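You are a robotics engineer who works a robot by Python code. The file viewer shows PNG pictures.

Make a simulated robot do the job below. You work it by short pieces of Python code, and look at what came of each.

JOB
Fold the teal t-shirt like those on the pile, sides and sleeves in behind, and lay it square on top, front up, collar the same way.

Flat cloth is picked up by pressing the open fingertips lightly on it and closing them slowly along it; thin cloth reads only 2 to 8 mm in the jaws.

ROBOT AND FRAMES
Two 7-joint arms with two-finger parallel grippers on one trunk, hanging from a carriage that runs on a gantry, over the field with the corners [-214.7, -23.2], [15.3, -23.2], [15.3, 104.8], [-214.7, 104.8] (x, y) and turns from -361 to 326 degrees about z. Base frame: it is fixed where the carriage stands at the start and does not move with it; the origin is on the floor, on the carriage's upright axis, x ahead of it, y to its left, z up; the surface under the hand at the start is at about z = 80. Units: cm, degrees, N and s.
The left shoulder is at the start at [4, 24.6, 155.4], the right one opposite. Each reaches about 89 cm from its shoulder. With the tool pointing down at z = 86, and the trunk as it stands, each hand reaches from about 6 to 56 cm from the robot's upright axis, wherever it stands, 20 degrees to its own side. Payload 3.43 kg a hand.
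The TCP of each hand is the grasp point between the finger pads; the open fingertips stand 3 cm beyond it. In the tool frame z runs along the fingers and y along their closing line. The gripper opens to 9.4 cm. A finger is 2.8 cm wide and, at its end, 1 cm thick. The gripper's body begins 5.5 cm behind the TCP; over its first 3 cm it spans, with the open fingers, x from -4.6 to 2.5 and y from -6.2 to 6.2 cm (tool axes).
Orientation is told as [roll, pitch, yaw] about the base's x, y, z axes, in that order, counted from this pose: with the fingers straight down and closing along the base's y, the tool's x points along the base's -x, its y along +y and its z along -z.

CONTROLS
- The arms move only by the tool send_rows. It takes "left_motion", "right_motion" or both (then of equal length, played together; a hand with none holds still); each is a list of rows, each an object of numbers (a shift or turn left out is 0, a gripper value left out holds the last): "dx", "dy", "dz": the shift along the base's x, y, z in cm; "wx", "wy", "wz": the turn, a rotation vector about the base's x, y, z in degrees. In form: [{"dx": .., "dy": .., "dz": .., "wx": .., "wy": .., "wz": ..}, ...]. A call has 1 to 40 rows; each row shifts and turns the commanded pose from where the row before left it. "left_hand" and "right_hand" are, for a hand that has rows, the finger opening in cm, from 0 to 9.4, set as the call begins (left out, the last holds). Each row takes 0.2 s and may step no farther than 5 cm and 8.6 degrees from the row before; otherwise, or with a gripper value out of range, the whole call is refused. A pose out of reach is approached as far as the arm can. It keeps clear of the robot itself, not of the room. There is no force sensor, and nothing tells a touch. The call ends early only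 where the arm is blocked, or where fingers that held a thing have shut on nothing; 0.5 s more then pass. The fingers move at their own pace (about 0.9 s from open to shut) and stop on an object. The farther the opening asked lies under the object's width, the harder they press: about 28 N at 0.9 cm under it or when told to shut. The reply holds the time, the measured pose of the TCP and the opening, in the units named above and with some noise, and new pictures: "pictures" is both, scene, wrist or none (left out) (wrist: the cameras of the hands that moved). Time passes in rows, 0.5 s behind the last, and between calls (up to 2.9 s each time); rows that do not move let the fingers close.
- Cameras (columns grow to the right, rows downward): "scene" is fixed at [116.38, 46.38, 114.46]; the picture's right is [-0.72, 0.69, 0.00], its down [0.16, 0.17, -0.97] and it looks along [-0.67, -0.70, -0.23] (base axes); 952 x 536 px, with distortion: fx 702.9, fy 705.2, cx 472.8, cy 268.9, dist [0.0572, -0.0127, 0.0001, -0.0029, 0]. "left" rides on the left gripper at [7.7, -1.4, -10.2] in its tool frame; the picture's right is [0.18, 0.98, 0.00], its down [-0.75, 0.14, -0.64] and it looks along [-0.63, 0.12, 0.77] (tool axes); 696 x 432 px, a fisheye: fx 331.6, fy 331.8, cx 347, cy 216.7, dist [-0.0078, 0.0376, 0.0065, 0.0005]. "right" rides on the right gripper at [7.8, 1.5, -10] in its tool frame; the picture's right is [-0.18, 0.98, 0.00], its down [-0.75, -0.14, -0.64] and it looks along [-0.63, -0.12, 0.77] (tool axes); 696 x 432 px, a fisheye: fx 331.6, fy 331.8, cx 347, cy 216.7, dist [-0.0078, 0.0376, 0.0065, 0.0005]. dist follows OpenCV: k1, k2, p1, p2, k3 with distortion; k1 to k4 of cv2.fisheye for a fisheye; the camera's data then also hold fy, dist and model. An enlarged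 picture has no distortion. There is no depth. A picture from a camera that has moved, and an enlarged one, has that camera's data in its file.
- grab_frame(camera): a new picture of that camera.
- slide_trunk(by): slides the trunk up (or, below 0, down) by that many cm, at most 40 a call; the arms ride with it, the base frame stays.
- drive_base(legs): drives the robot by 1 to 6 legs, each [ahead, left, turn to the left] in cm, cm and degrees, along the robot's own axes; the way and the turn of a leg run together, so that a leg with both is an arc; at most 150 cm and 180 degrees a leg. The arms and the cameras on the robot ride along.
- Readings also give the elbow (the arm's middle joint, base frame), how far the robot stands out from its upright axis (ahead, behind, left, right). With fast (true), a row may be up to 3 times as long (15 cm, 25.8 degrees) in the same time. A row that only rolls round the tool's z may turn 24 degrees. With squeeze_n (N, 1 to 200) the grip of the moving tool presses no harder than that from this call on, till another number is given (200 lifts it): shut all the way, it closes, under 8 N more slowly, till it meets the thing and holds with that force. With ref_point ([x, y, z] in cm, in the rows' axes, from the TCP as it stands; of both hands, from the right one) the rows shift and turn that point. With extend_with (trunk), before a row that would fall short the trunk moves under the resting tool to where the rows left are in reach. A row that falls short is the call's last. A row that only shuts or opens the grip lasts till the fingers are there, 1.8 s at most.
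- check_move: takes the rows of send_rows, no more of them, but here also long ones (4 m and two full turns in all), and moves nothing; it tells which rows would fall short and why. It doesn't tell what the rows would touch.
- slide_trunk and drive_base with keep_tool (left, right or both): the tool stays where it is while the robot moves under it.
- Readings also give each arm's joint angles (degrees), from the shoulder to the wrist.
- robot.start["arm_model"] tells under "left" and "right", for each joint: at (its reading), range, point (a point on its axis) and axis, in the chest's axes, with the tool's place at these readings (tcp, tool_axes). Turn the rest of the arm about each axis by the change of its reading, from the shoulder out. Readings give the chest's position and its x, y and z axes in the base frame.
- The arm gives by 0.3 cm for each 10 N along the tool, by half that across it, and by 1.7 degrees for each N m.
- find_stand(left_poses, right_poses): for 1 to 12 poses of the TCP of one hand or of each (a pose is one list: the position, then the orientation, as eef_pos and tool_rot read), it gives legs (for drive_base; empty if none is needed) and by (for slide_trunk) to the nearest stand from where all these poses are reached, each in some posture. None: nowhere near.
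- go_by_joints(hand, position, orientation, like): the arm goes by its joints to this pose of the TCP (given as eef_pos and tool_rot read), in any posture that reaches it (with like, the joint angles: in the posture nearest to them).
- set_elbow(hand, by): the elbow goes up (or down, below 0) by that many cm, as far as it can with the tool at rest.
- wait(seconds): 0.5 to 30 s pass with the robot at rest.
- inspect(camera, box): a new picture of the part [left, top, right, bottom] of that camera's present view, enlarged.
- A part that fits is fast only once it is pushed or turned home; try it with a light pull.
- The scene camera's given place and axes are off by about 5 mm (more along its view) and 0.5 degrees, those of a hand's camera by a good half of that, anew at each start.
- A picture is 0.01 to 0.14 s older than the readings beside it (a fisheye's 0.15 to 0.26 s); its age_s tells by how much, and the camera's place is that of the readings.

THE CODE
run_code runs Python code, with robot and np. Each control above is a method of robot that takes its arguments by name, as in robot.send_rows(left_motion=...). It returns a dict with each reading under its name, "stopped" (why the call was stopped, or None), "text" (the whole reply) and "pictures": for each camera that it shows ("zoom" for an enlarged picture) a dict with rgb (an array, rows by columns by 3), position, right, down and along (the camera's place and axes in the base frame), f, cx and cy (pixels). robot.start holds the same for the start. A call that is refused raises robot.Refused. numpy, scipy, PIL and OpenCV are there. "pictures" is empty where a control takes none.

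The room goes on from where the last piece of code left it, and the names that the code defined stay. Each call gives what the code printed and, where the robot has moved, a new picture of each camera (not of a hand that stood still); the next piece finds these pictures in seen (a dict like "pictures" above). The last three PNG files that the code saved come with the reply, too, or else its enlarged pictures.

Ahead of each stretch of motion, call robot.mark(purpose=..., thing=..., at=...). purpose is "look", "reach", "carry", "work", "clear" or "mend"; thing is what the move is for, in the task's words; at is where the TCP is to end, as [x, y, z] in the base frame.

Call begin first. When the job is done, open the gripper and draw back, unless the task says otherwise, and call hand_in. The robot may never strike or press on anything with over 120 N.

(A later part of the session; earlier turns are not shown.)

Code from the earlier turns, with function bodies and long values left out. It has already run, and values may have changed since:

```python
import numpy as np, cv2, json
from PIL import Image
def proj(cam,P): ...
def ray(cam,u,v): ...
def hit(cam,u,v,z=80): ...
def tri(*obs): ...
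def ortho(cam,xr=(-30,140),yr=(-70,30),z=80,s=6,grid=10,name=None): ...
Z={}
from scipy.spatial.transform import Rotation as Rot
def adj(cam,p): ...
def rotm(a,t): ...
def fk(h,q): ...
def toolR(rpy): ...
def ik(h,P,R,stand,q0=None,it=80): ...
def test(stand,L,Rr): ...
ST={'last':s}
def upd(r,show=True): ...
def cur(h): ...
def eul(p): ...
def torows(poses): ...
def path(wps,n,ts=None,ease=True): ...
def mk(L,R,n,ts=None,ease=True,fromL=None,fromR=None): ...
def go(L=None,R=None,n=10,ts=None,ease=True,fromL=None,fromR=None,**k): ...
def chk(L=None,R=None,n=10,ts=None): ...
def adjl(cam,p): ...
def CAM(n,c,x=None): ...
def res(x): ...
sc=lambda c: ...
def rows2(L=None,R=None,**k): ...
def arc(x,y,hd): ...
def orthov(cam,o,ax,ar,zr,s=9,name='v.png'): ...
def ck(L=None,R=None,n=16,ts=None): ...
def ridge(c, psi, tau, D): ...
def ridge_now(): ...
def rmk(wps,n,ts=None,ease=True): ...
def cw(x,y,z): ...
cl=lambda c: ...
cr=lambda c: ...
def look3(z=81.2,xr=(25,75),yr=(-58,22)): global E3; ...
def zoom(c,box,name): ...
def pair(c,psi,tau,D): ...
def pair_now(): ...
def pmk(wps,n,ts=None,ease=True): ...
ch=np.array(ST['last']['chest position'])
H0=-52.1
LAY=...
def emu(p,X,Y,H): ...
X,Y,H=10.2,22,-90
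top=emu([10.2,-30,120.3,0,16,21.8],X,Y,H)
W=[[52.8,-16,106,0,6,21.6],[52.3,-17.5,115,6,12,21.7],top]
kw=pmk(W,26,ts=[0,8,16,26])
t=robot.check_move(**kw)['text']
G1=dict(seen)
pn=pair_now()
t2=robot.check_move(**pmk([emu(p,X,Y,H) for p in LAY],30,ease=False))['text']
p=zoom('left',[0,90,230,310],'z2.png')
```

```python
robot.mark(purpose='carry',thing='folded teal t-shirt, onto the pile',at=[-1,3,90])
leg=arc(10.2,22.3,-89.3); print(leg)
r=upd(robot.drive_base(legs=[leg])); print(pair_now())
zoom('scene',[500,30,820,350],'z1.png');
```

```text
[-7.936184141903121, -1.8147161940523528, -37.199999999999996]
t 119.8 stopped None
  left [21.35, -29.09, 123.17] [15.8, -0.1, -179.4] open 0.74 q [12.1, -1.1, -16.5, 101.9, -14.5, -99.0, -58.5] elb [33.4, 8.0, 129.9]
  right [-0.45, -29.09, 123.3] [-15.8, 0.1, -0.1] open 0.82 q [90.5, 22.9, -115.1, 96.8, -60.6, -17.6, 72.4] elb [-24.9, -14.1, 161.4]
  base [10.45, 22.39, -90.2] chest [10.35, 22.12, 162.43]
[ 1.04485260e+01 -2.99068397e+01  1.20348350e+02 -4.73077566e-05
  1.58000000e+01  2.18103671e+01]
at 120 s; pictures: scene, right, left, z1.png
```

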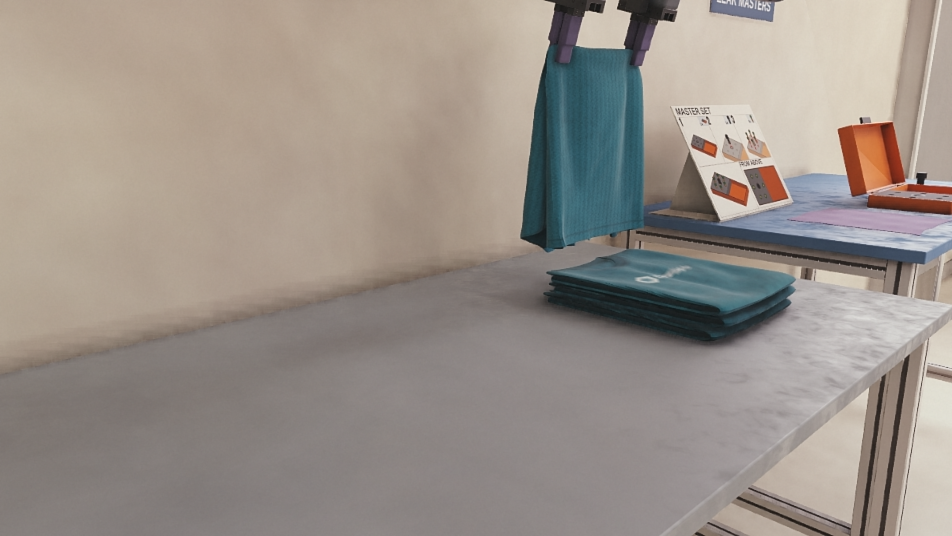

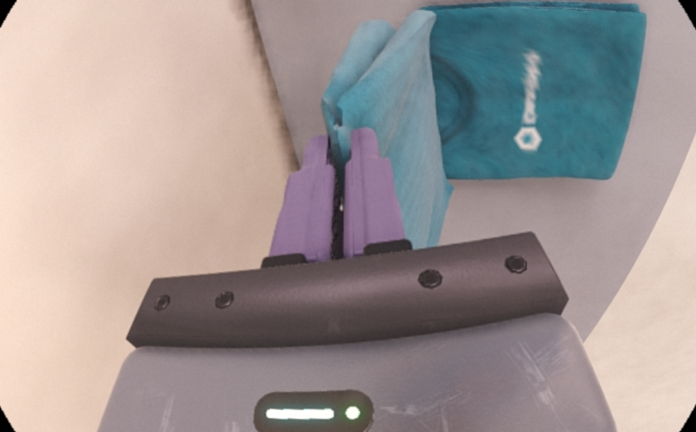

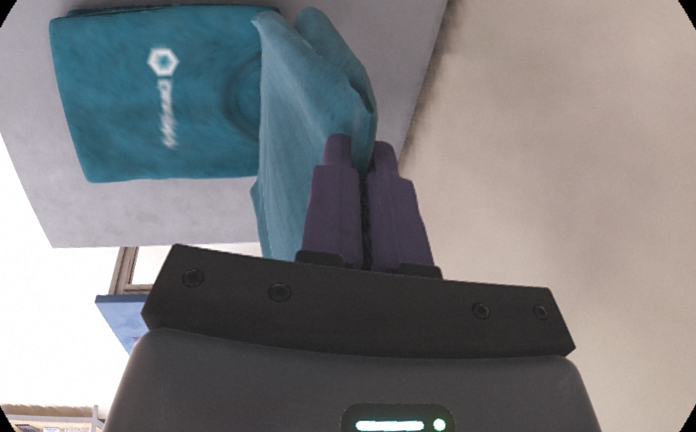

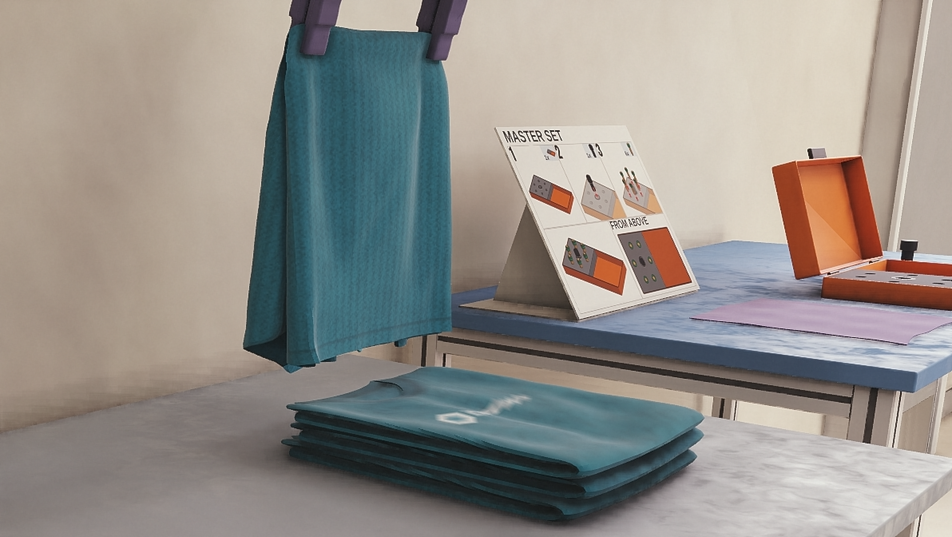

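```python
G2=dict(seen)
W=[[10.6,-34.5,117.3,1.2,17,21.8],[10.6,-33.5,114,1.2,18,21.8],[10.5,-26.5,110.6,1.2,22,21.8],[10.2,-12,99.7,1.2,33,21.8]]
kw=pmk(W,30); t=robot.check_move(**kw)['text']; print(t)
if 'every row' in t:
    r=upd(robot.send_rows(**kw,pictures='none')); print(pair_now())
    zoom('scene',[510,150,820,350],'z1.png');
```

```text
every row is in reach
t 128.0 stopped None
  left [21.08, -10.16, 102.21] [32.8, 0.2, -178.8] open 0.74 q [7.9, 31.3, -79.5, 97.9, 38.7, -58.0, -42.3] elb [49.9, 13.2, 132.3]
  right [-0.75, -10.6, 102.22] [-32.8, -0.1, 1.2] open 0.82 q [62.5, 18.0, -138.9, 99.7, -15.3, -64.7, 59.1] elb [-22.9, -9.8, 145.2]
  base [10.44, 22.4, -90.2] chest [10.35, 22.12, 162.45]
[ 10.20563438 -12.00462996  99.69330979   1.15469213  32.8
  21.83883728]
at 128 s; pictures: scene, right, left, z1.png
```

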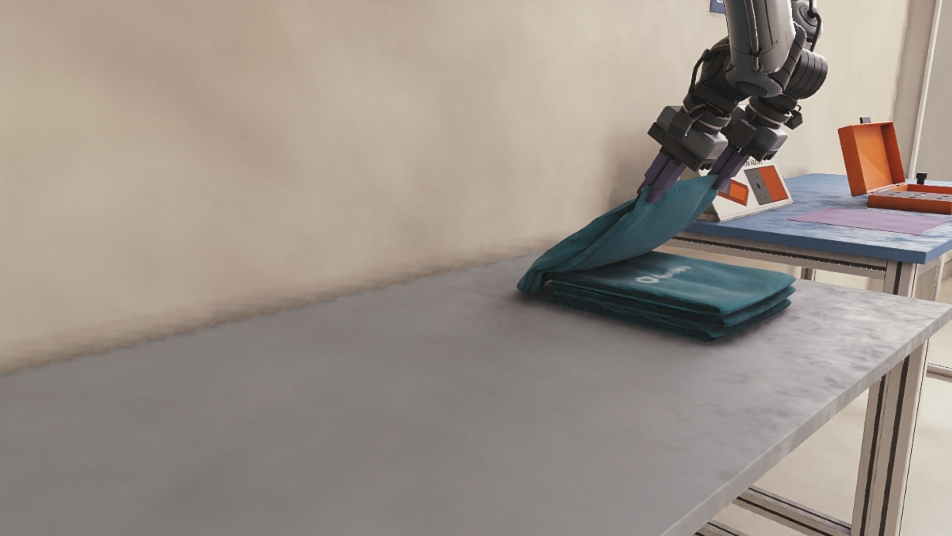

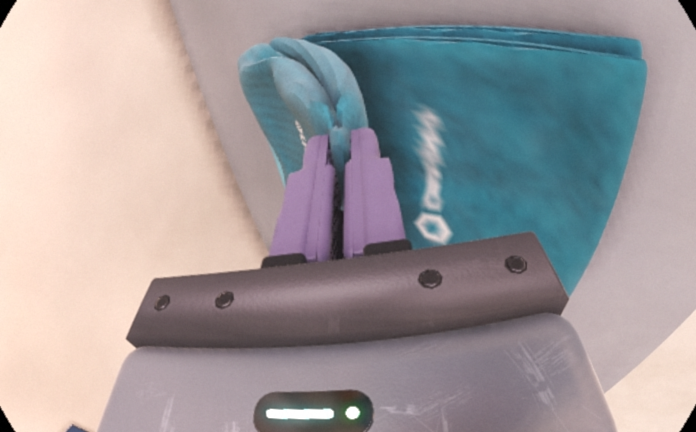

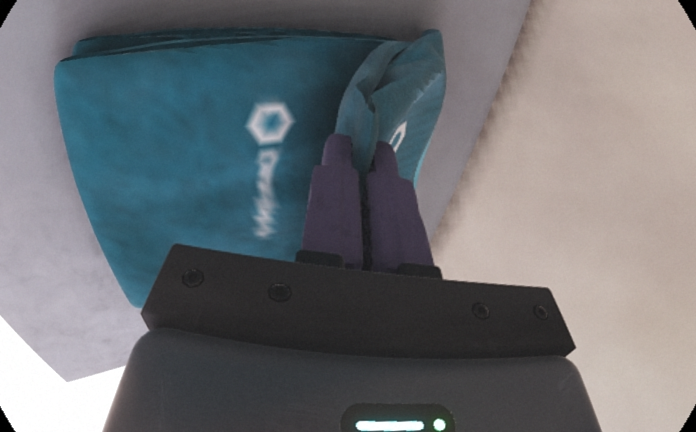

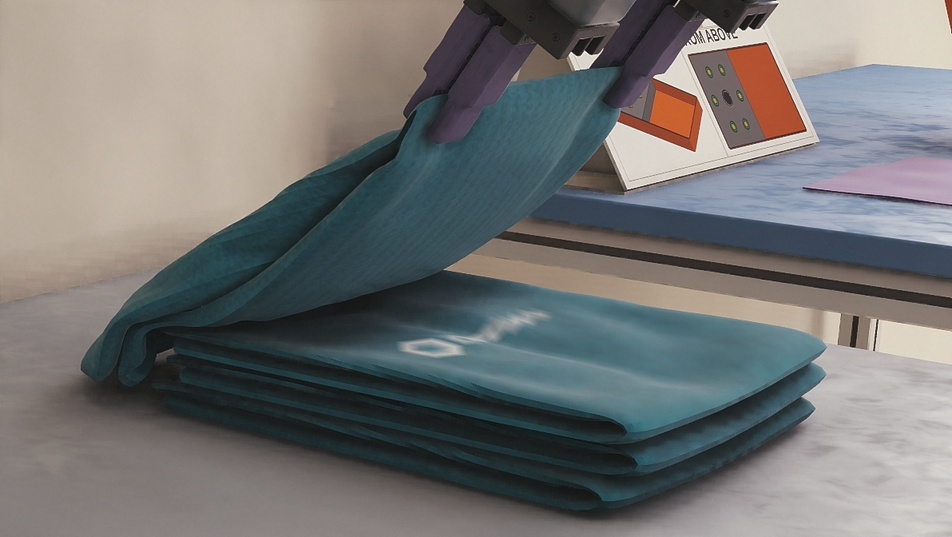

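```python
W=[[10.05,-5.5,94.2,1.2,41,21.8],[9.9,0.6,88.4,1.2,50,21.8]]
kw=pmk(W,18); t=robot.check_move(**kw)['text']; print(t)
if 'every row' in t:
    r=upd(robot.send_rows(**kw,pictures='none')); print(pair_now())
    look3(z=87,xr=(-12,32),yr=(-42,12)); zoom('scene',[510,190,820,360],'z1.png');
```

```text
every row is in reach
t 132.1 stopped None
  left [20.68, 3.1, 90.28] [49.9, -0.1, -178.9] open 0.74 q [-4.3, 12.6, -94.6, 53.8, 65.2, -25.9, -33.3] elb [39.3, 20.8, 128.8]
  right [-1.01, 2.65, 90.29] [-50.3, 0.1, 1.1] open 0.82 q [17.1, 9.5, -141.7, 54.6, 66.0, -59.8, -4.0] elb [-18.0, 10.7, 129.4]
  base [10.44, 22.4, -90.2] chest [10.35, 22.11, 162.41]
[ 9.87582458  0.57387822 88.36066576  1.2240192  50.1        21.69468009]
at 132 s; pictures: scene, right, left, o1.png, z1.png
```

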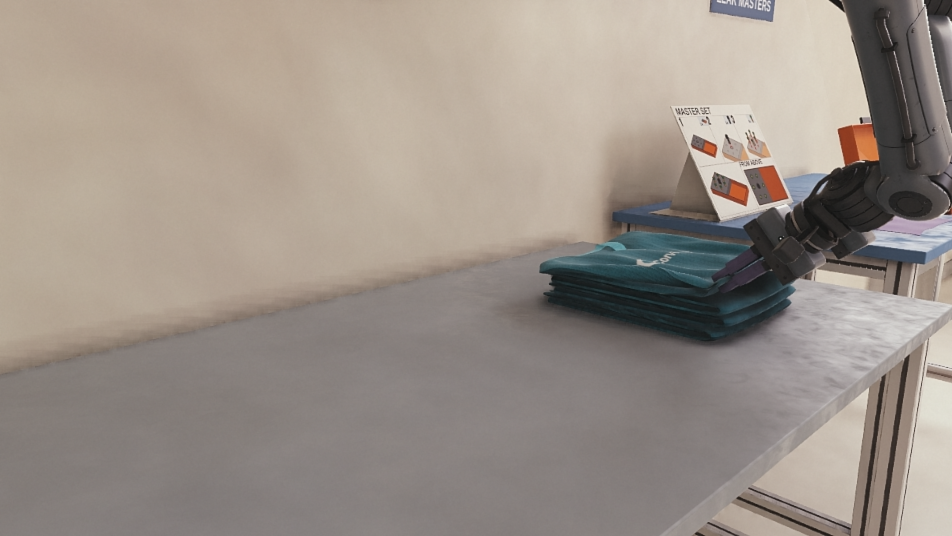

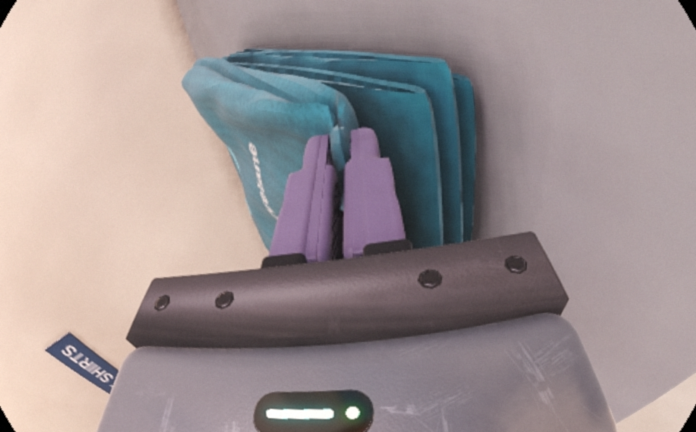

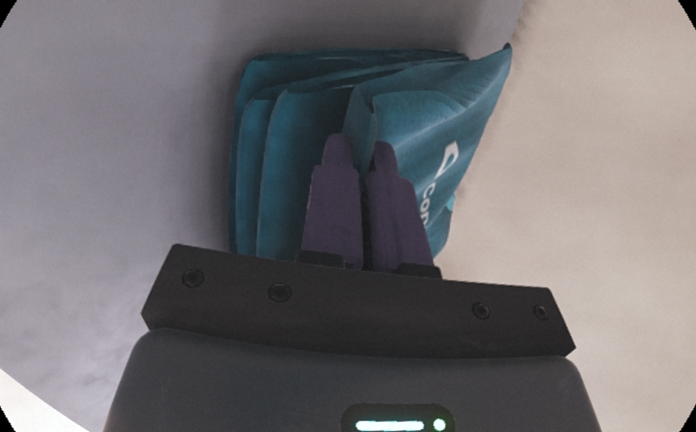

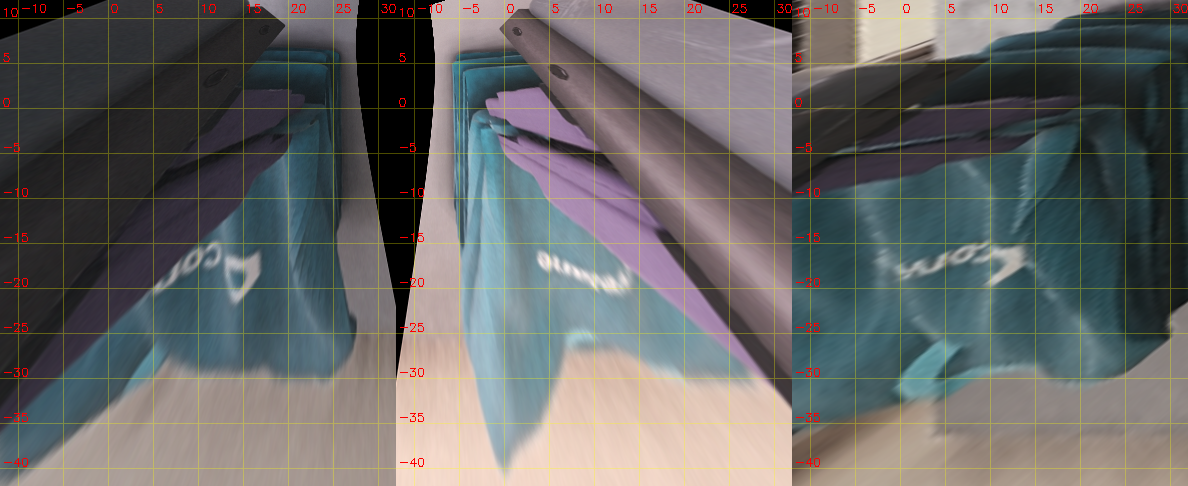

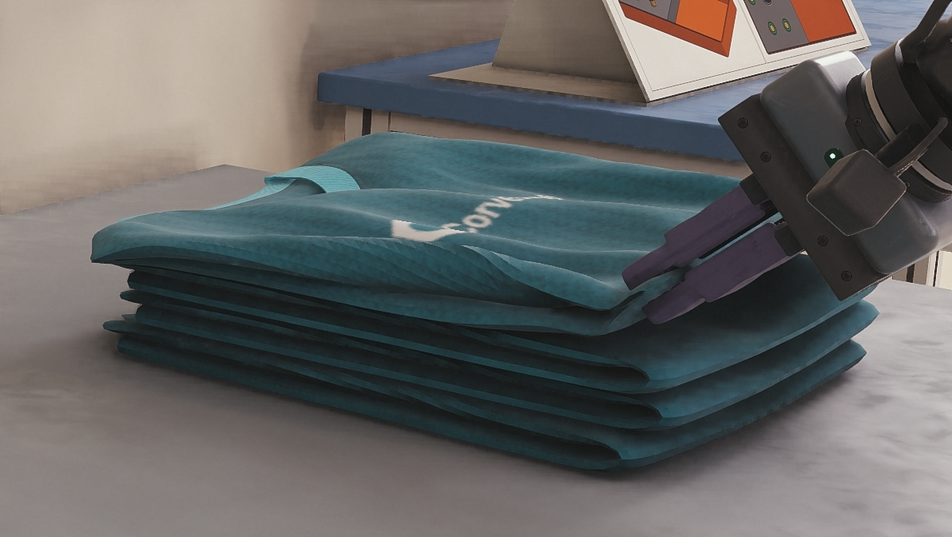

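```python
Zs=zoom('scene',[520,215,680,305],'z1.png'); Zl=zoom('left',[400,20,540,140],'z2.png'); Zr=zoom('right',[160,20,330,160],'z3.png')
print(tri((cl(E3['left']),509,44),(sc(E3['scene']),540,272)))
print(tri((cl(E3['left']),456,207),(sc(E3['scene']),607,245)))
```

```text
(array([ 27.4143644 , -27.41205016,  86.36105974]), [0.10010945508093021, 0.10010945508090208])
(array([  3.12012933, -30.79777678,  87.27247159]), [0.3927171062747511, 0.39271710627474565])
at 132 s; pictures: z1.png, z2.png, z3.png
```

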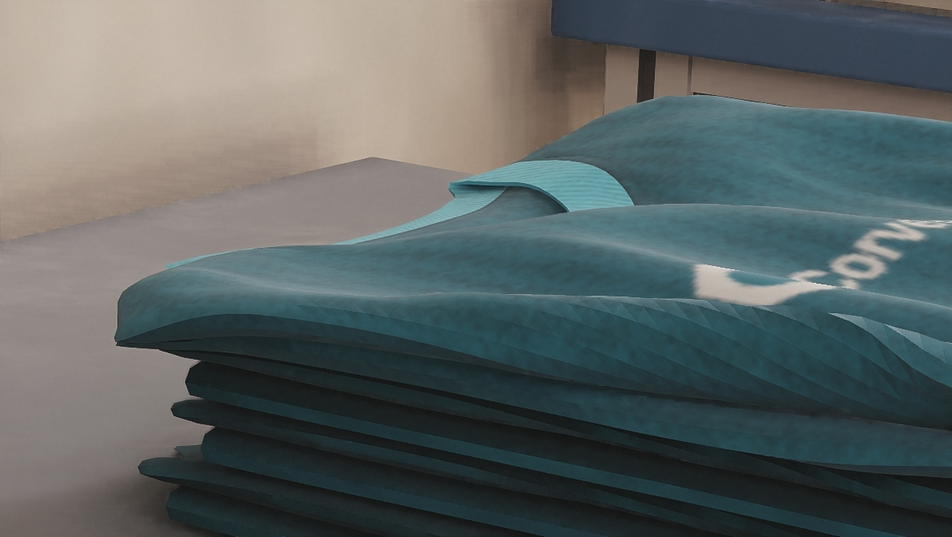

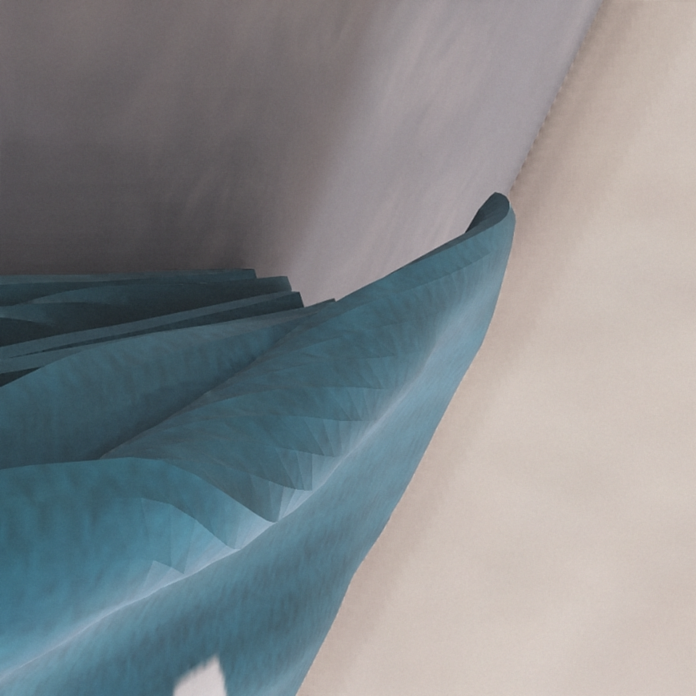

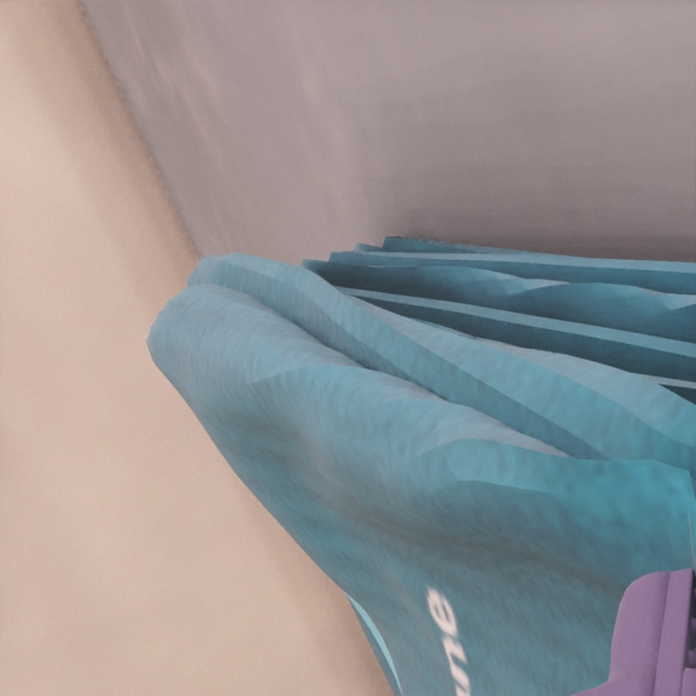

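```python
def hity(cam,u,v,y):
    d=ray(cam,u,v); p=np.asarray(cam['position']); return (p+d*(y-p[1])/d[1]).round(1)
def hitx(cam,u,v,x):
    d=ray(cam,u,v); p=np.asarray(cam['position']); return (p+d*(x-p[0])/d[0]).round(1)
print(cr(Zr)['position'],cl(Zl)['position'])
for n,uv in dict(hemcorner=(235,252),collarcorner=(205,285),top=(150,345),pile1=(305,262),pile2=(332,253),pile3=(387,237)).items(): print(n,[hity(cr(Zr),*uv,y) for y in (-26,-29,-31)])
for n,uv in dict(corner=(500,193),top=(514,220),pile=(335,299),pile2=(298,292),pile3=(254,268)).items(): print(n,[hity(cl(Zl),*uv,y) for y in (-26,-28,-30)])
print('far top',tri((cr(Zr),150,345),(sc(Zs),668,97)))
print('near corner',tri((cl(Zl),497,193),(sc(Zs),116,344)))
print('far tip',[hit(sc(Zs),450,187,z).round(1) for z in (87,87.5,88,88.5)])
print('near tip',[hit(sc(Zs),165,267,z).round(1) for z in (86.5,87,87.5,88)])
```

```text
[-8.67473109 11.27676521 95.70954792] [28.2252175  12.15379715 95.4444813 ]
hemcorner [array([ -4.3, -26. ,  85.8]), array([ -3.9, -29. ,  85. ]), array([ -3.7, -31. ,  84.5])]
collarcorner [array([ -3.7, -26. ,  87. ]), array([ -3.3, -29. ,  86.4]), array([ -3. , -31. ,  85.9])]
top [array([ -2.7, -26. ,  89.3]), array([ -2.2, -29. ,  88.7]), array([ -1.9, -31. ,  88.4])]
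pile1 [array([ -3.5, -26. ,  83.9]), array([ -3., -29.,  83.]), array([ -2.8, -31. ,  82.4])]
pile2 [array([ -3.5, -26. ,  83. ]), array([ -3.1, -29. ,  82. ]), array([ -2.8, -31. ,  81.3])]
pile3 [array([ -3.4, -26. ,  81.1]), array([ -3. , -29. ,  79.9]), array([ -2.7, -31. ,  79.1])]
corner [array([ 27.5, -26. ,  86.7]), array([ 27.5, -28. ,  86.2]), array([ 27.5, -30. ,  85.7])]
top [array([ 27.1, -26. ,  87.3]), array([ 27. , -28. ,  86.8]), array([ 27. , -30. ,  86.4])]
pile [array([ 24.3, -26. ,  83.9]), array([ 24.1, -28. ,  83.3]), array([ 23.9, -30. ,  82.7])]
pile2 [array([ 24.2, -26. ,  82.8]), array([ 24. , -28. ,  82.1]), array([ 23.8, -30. ,  81.5])]
pile3 [array([ 24.4, -26. ,  81.3]), array([ 24.2, -28. ,  80.6]), array([ 24. , -30. ,  79.9])]
far top (array([ -2.26889821, -28.77005428,  88.97352972]), [0.18783720710061033, 0.1878372071006366])
near corner (array([ 27.5115471 , -27.44906561,  86.200686  ]), [0.05693061358604707, 0.05693061358600321])
far tip [array([  6.3, -31.3,  87. ]), array([  8.3, -29.9,  87.5]), array([ 10.3, -28.5,  88. ]), array([ 12.3, -27.1,  88.5])]
near tip [array([ 20.2, -31.7,  86.5]), array([ 21.9, -30.3,  87. ]), array([ 23.6, -28.9,  87.5]), array([ 25.3, -27.5,  88. ])]
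at 132 s; pictures: none, as the robot has not moved
```

```python
kw=pmk([[9.7,0.7,87.5,1.2,52,21.7]],4); t=robot.check_move(**kw)['text']; print(t)
t2=robot.check_move(**pmk([[9.7,0.7,87.5,1.2,52,21.7],[9.6,5.4,90.8,1.2,50,21.7],[9.8,4,98,1,36,25],[10,-4,108,0,15,34]],24))['text']; print(t2)
if 'every row' in t and 'every row' in t2:
    r=upd(robot.send_rows(**kw,pictures='none'))
    robot.mark(purpose='clear',thing='folded teal t-shirt on the pile',at=[-7,-3,111])
    z=[(0,0,0)]*2
    r=rows2(z,z,left_hand=2.6,right_hand=2.6,pictures='none')
    r=upd(robot.send_rows(**pmk([[9.6,5.4,90.8,1.2,50,21.7],[9.8,4,98,1,36,25],[10,-4,108,0,15,34]],22,ts=[0,8,14,22]),pictures='none')); print(pair_now())
    look3(z=88,xr=(-12,34),yr=(-42,12)); zoom('scene',[510,190,820,360],'z1.png');
```

```text
every row is in reach
every row is in reach
t 133.6 stopped None
  left [20.55, 3.29, 89.37] [52.1, -0.1, -178.8] open 0.74 q [-5.2, 8.7, -94.3, 45.4, 65.8, -22.5, -29.8] elb [37.0, 21.3, 128.7]
  right [-1.21, 2.86, 89.35] [-52.0, 0.0, 1.4] open 0.82 q [11.6, 9.1, -135.1, 47.4, 66.5, -52.5, -6.3] elb [-17.5, 13.6, 128.9]
  base [10.44, 22.4, -90.2] chest [10.35, 22.12, 162.47]
t 139.5 stopped None
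  left [20.56, 3.33, 89.38] [52.0, -0.1, -178.8] open 2.61 q [-5.2, 8.8, -94.4, 45.5, 65.9, -22.5, -29.9] elb [37.1, 21.3, 128.7]
  right [-1.19, 2.89, 89.37] [-52.0, 0.0, 1.4] open 2.61 q [11.7, 9.1, -135.1, 47.5, 66.5, -52.6, -6.4] elb [-17.5, 13.6, 128.9]
  base [10.44, 22.4, -90.2] chest [10.34, 22.13, 162.47]
t 144.4 stopped None
  left [27.0, -3.16, 110.86] [15.3, 0.0, 179.8] open 2.65 q [-22.5, 34.8, -36.9, 125.2, 1.9, -75.5, -42.8] elb [52.8, 26.7, 134.8]
  right [-6.92, -3.24, 110.86] [-14.9, -0.1, -0.3] open 2.61 q [-20.7, 36.2, -33.4, 124.9, -18.5, -75.2, -24.6] elb [-32.9, 25.9, 135.0]
  base [10.44, 22.4, -90.2] chest [10.35, 22.11, 162.47]
[ 1.00391288e+01 -3.98151431e+00  1.07963602e+02  1.01021956e-01
  1.51000000e+01  3.39162690e+01]
at 144 s; pictures: scene, right, left, o1.png, z1.png
```

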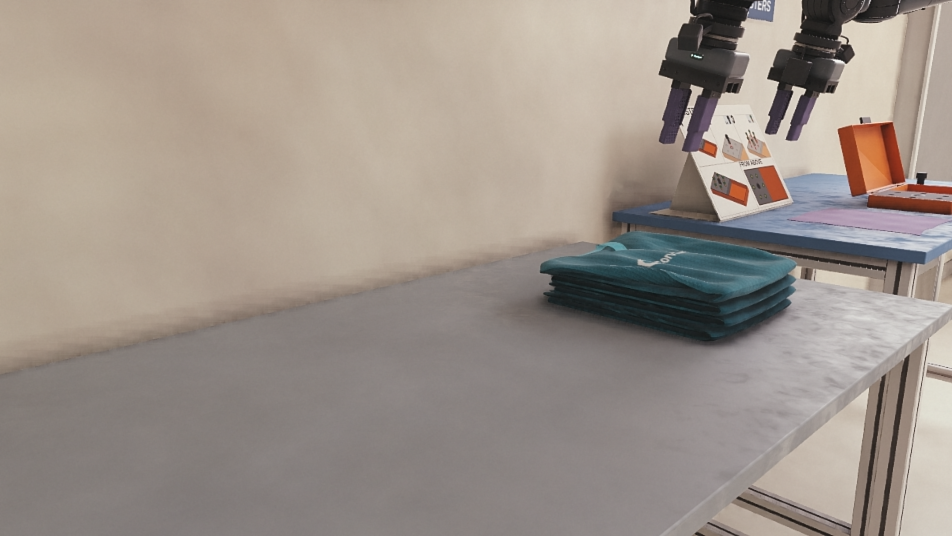

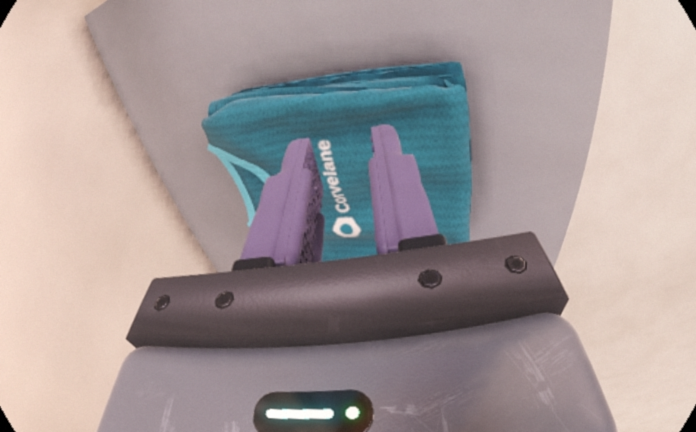

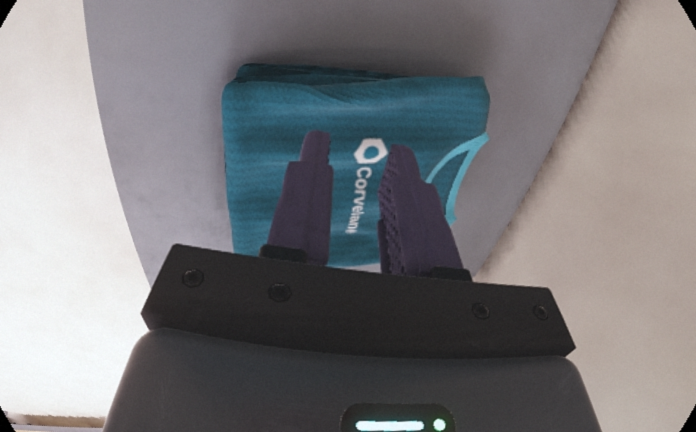

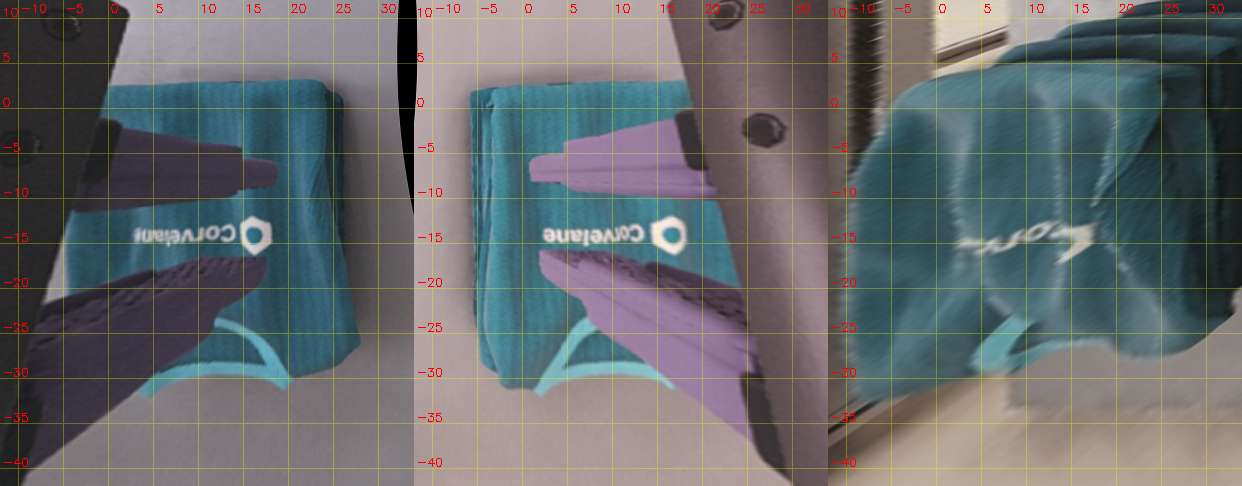

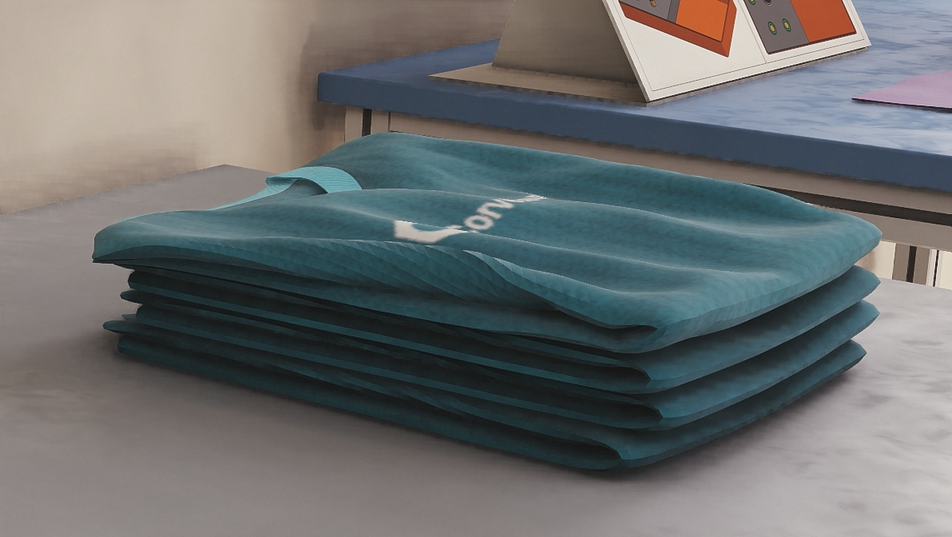

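```python
Zl=zoom('left',[200,40,520,280],'z2.png'); Zr=zoom('right',[180,40,500,280],'z3.png')
a=ortho(cl(Zl),xr=(-10,33),yr=(-38,8),z=87,s=14,grid=5); b=ortho(cr(Zr),xr=(-10,33),yr=(-38,8),z=87,s=14,grid=5)
for im in (a,b):
    pts=np.array([[-3.6,2.4],[23.4,3.1],[24.3,-28.6],[-3.2,-29.8]]); q=np.c_[(pts[:,0]+10)*14,(8-pts[:,1])*14].astype(np.int32); cv2.polylines(im,[q],True,(255,60,60),1)
Image.fromarray(np.hstack([a,b])).save('o1.png')
```

```text
at 144 s; pictures: z2.png, z3.png, o1.png
```

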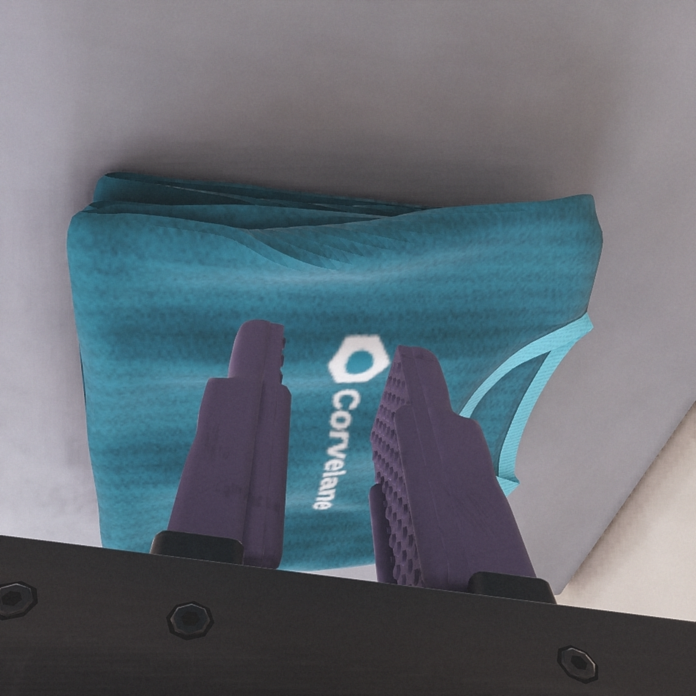

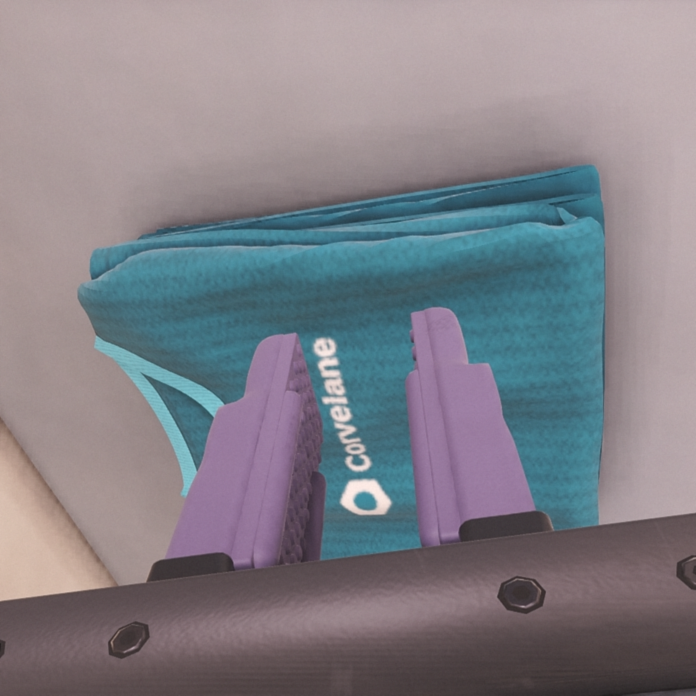

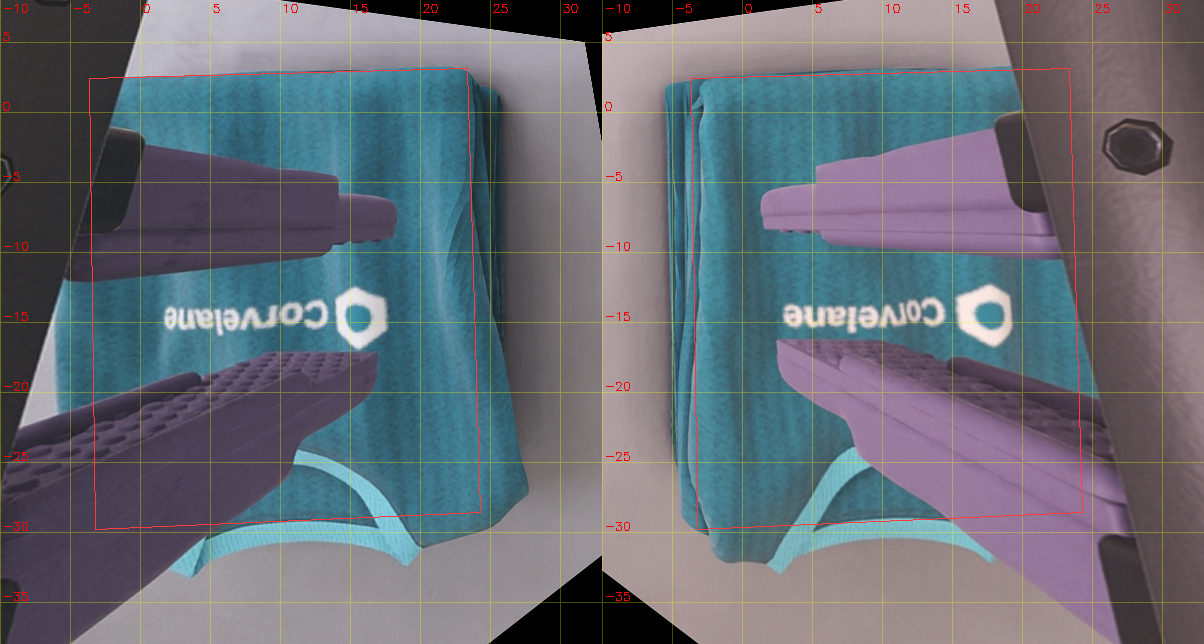

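```python
robot.mark(purpose='mend',thing='shoulder corner of the t-shirt that stands out from the pile',at=[25.9,-23.2,88.7])
def lpose(x,y,z,tau=0): return np.r_[x,y,z,tau,0,180.]
l=cur('left'); l[5]%=360
r=upd(robot.slide_trunk(by=-9))
l=cur('left'); l[5]%=360
W=[lpose(30.5,-18,96,4),lpose(30.8,-23.2,88.8)]
kw=mk(W,None,12,fromL=l); t=robot.check_move(**mk(W+[lpose(25,-23.2,88.6)],None,16,fromL=l))['text']; print(t)
if 'every row' in t:
    r=upd(robot.send_rows(**kw,left_hand=4.0,pictures='none'))
    zoom('scene',[480,190,700,320],'z1.png');
```

```text
t 146.0 stopped None
  left [26.99, -3.22, 101.91] [15.4, 0.0, 179.8] open 2.65 q [-22.2, 35.1, -37.1, 125.2, 1.2, -75.6, -41.9] elb [52.9, 26.6, 125.8]
  right [-6.91, -3.27, 101.88] [-15.0, -0.1, -0.3] open 2.61 q [-20.6, 36.2, -33.6, 124.9, -18.2, -75.3, -24.6] elb [-32.9, 25.8, 126.0]
  base [10.44, 22.4, -90.2] chest [10.34, 22.11, 153.45]
every row is in reach
t 148.9 stopped None
  left [30.76, -23.16, 88.75] [0.1, 0.2, -180.0] open 4.06 q [8.4, 3.8, -8.6, 66.8, -17.2, -73.8, -65.2] elb [36.71, 10.0, 120.4]
  right [-6.92, -3.26, 101.88] [-15.0, -0.1, -0.3] open 2.61 q [-20.6, 36.3, -33.6, 124.9, -18.2, -75.3, -24.6] elb [-32.9, 25.8, 126.0]
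  base [10.44, 22.4, -90.2] chest [10.35, 22.12, 153.44]
at 149 s; pictures: scene, right, left, z1.png
```

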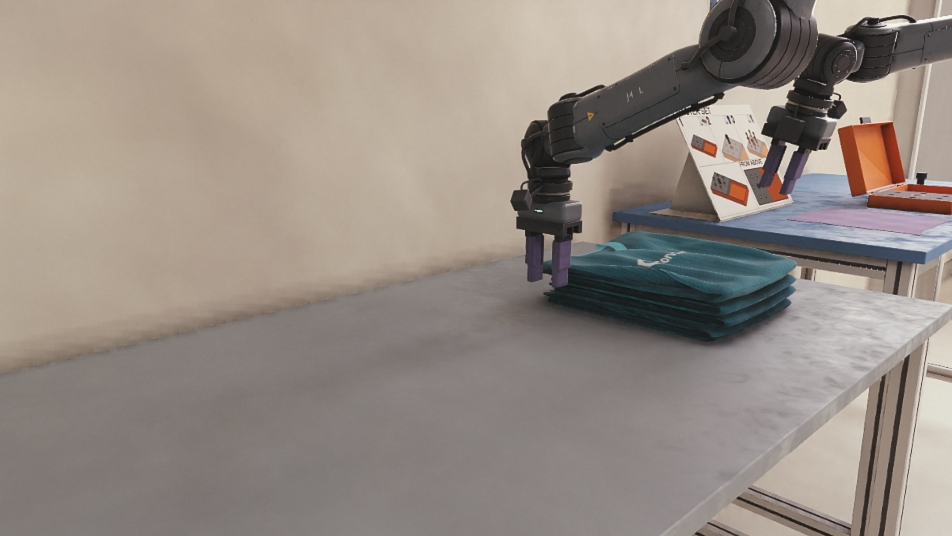

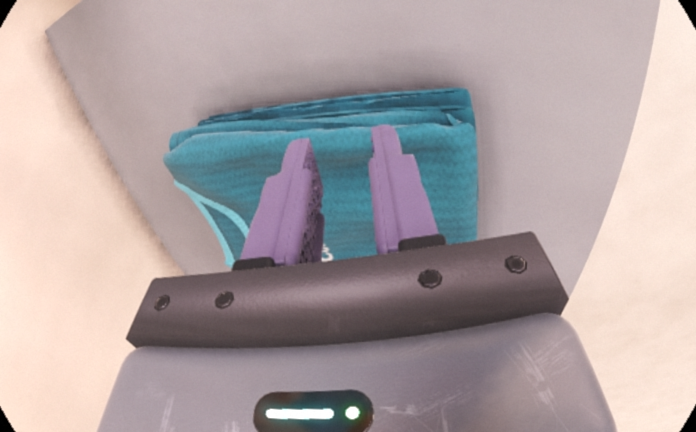

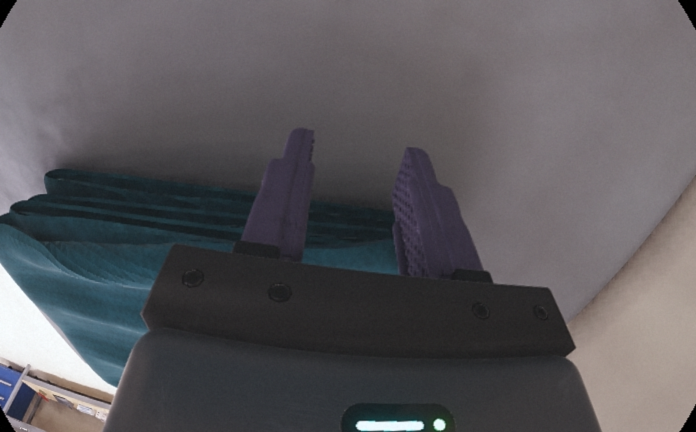

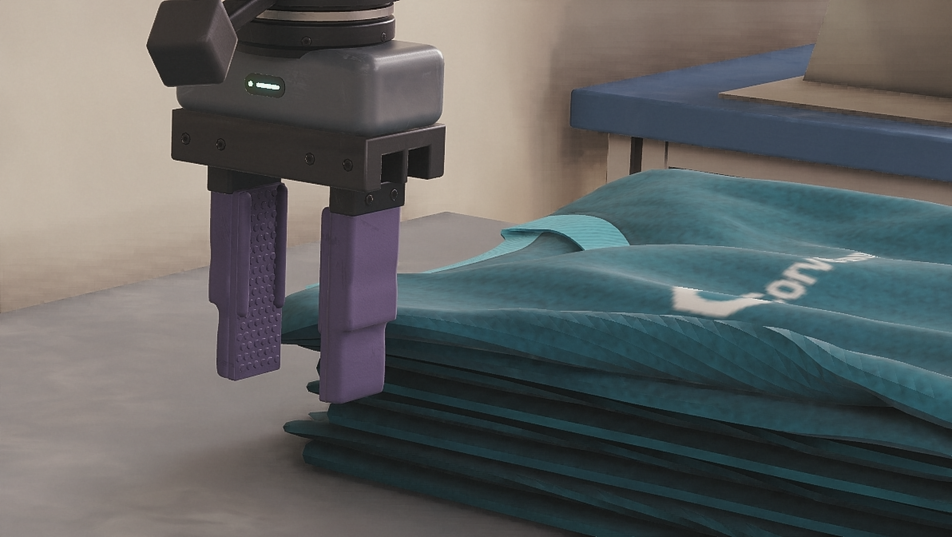

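```python
l=cur('left'); l[5]%=360
r=go([lpose(25.9,-23.3,88.65)],None,n=10,fromL=l,pictures='none')
zoom('scene',[500,200,720,324],'z1.png'); zoom('right',[140,80,380,280],'z2.png');
```

```text
t 151.2 stopped None
  left [26.02, -23.37, 88.78] [-0.1, -0.1, -179.9] open 4.06 q [10.1, 1.5, -13.9, 64.7, -14.4, -73.9, -62.4] elb [35.0, 9.1, 120.6]
  right [-6.89, -3.27, 101.87] [-15.0, -0.1, -0.3] open 2.61 q [-20.6, 36.3, -33.6, 124.9, -18.2, -75.3, -24.6] elb [-32.9, 25.8, 126.0]
  base [10.44, 22.4, -90.2] chest [10.36, 22.11, 153.44]
at 151 s; pictures: scene, left, z1.png, z2.png
```

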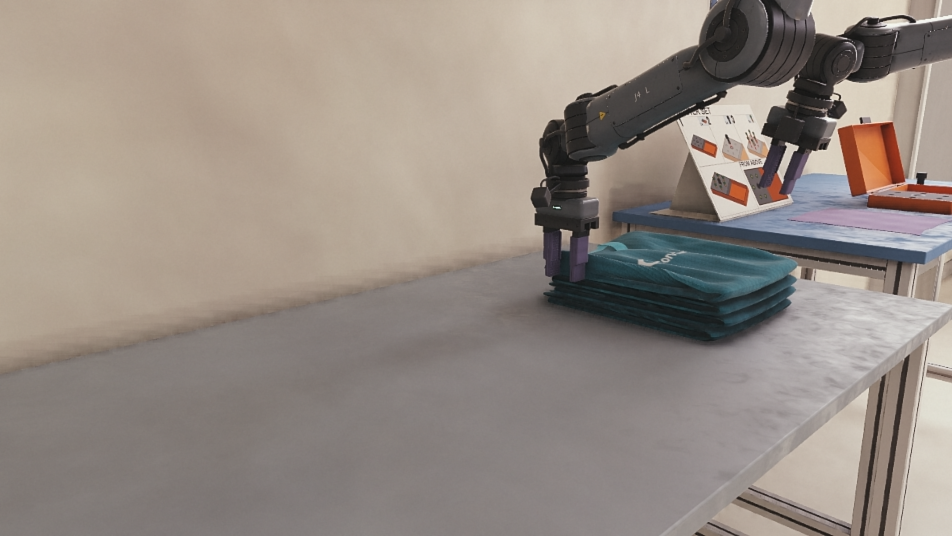

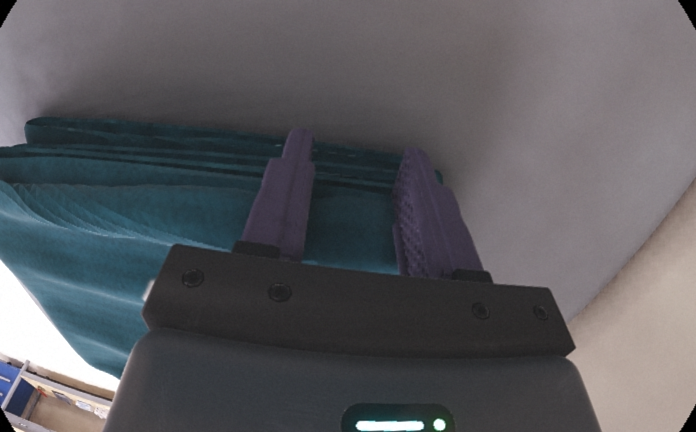

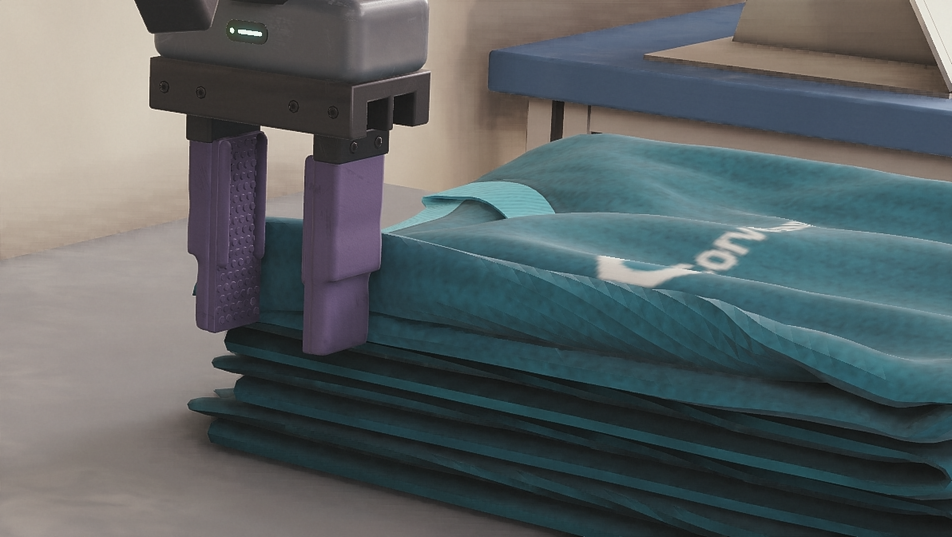

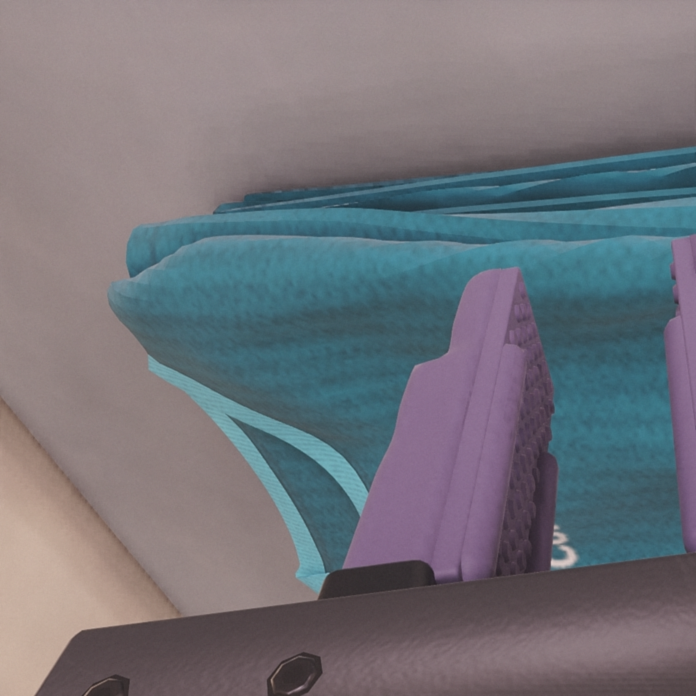

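```python
l=cur('left'); l[5]%=360
robot.mark(purpose='clear',thing='shoulder corner of the t-shirt',at=[31,-22,97])
r=go([lpose(29.5,-23.3,88.9),lpose(31,-21,97)],None,n=12,ts=[0,6,12],fromL=l,pictures='none')
Zs=zoom('scene',[500,200,720,324],'z1.png'); Zl=zoom('left',[200,80,520,280],'z2.png');
```

```text
t 154.1 stopped None
  left [30.93, -20.96, 96.94] [-0.1, -0.2, -180.0] open 4.06 q [1.0, 0.2, -1.1, 88.2, -24.1, -89.1, -64.6] elb [35.0, 14.3, 119.6]
  right [-6.92, -3.26, 101.87] [-15.0, -0.1, -0.3] open 2.61 q [-20.6, 36.3, -33.6, 124.9, -18.2, -75.3, -24.6] elb [-32.9, 25.8, 126.0]
  base [10.44, 22.4, -90.2] chest [10.35, 22.11, 153.44]
at 154 s; pictures: scene, left, z1.png, z2.png
```

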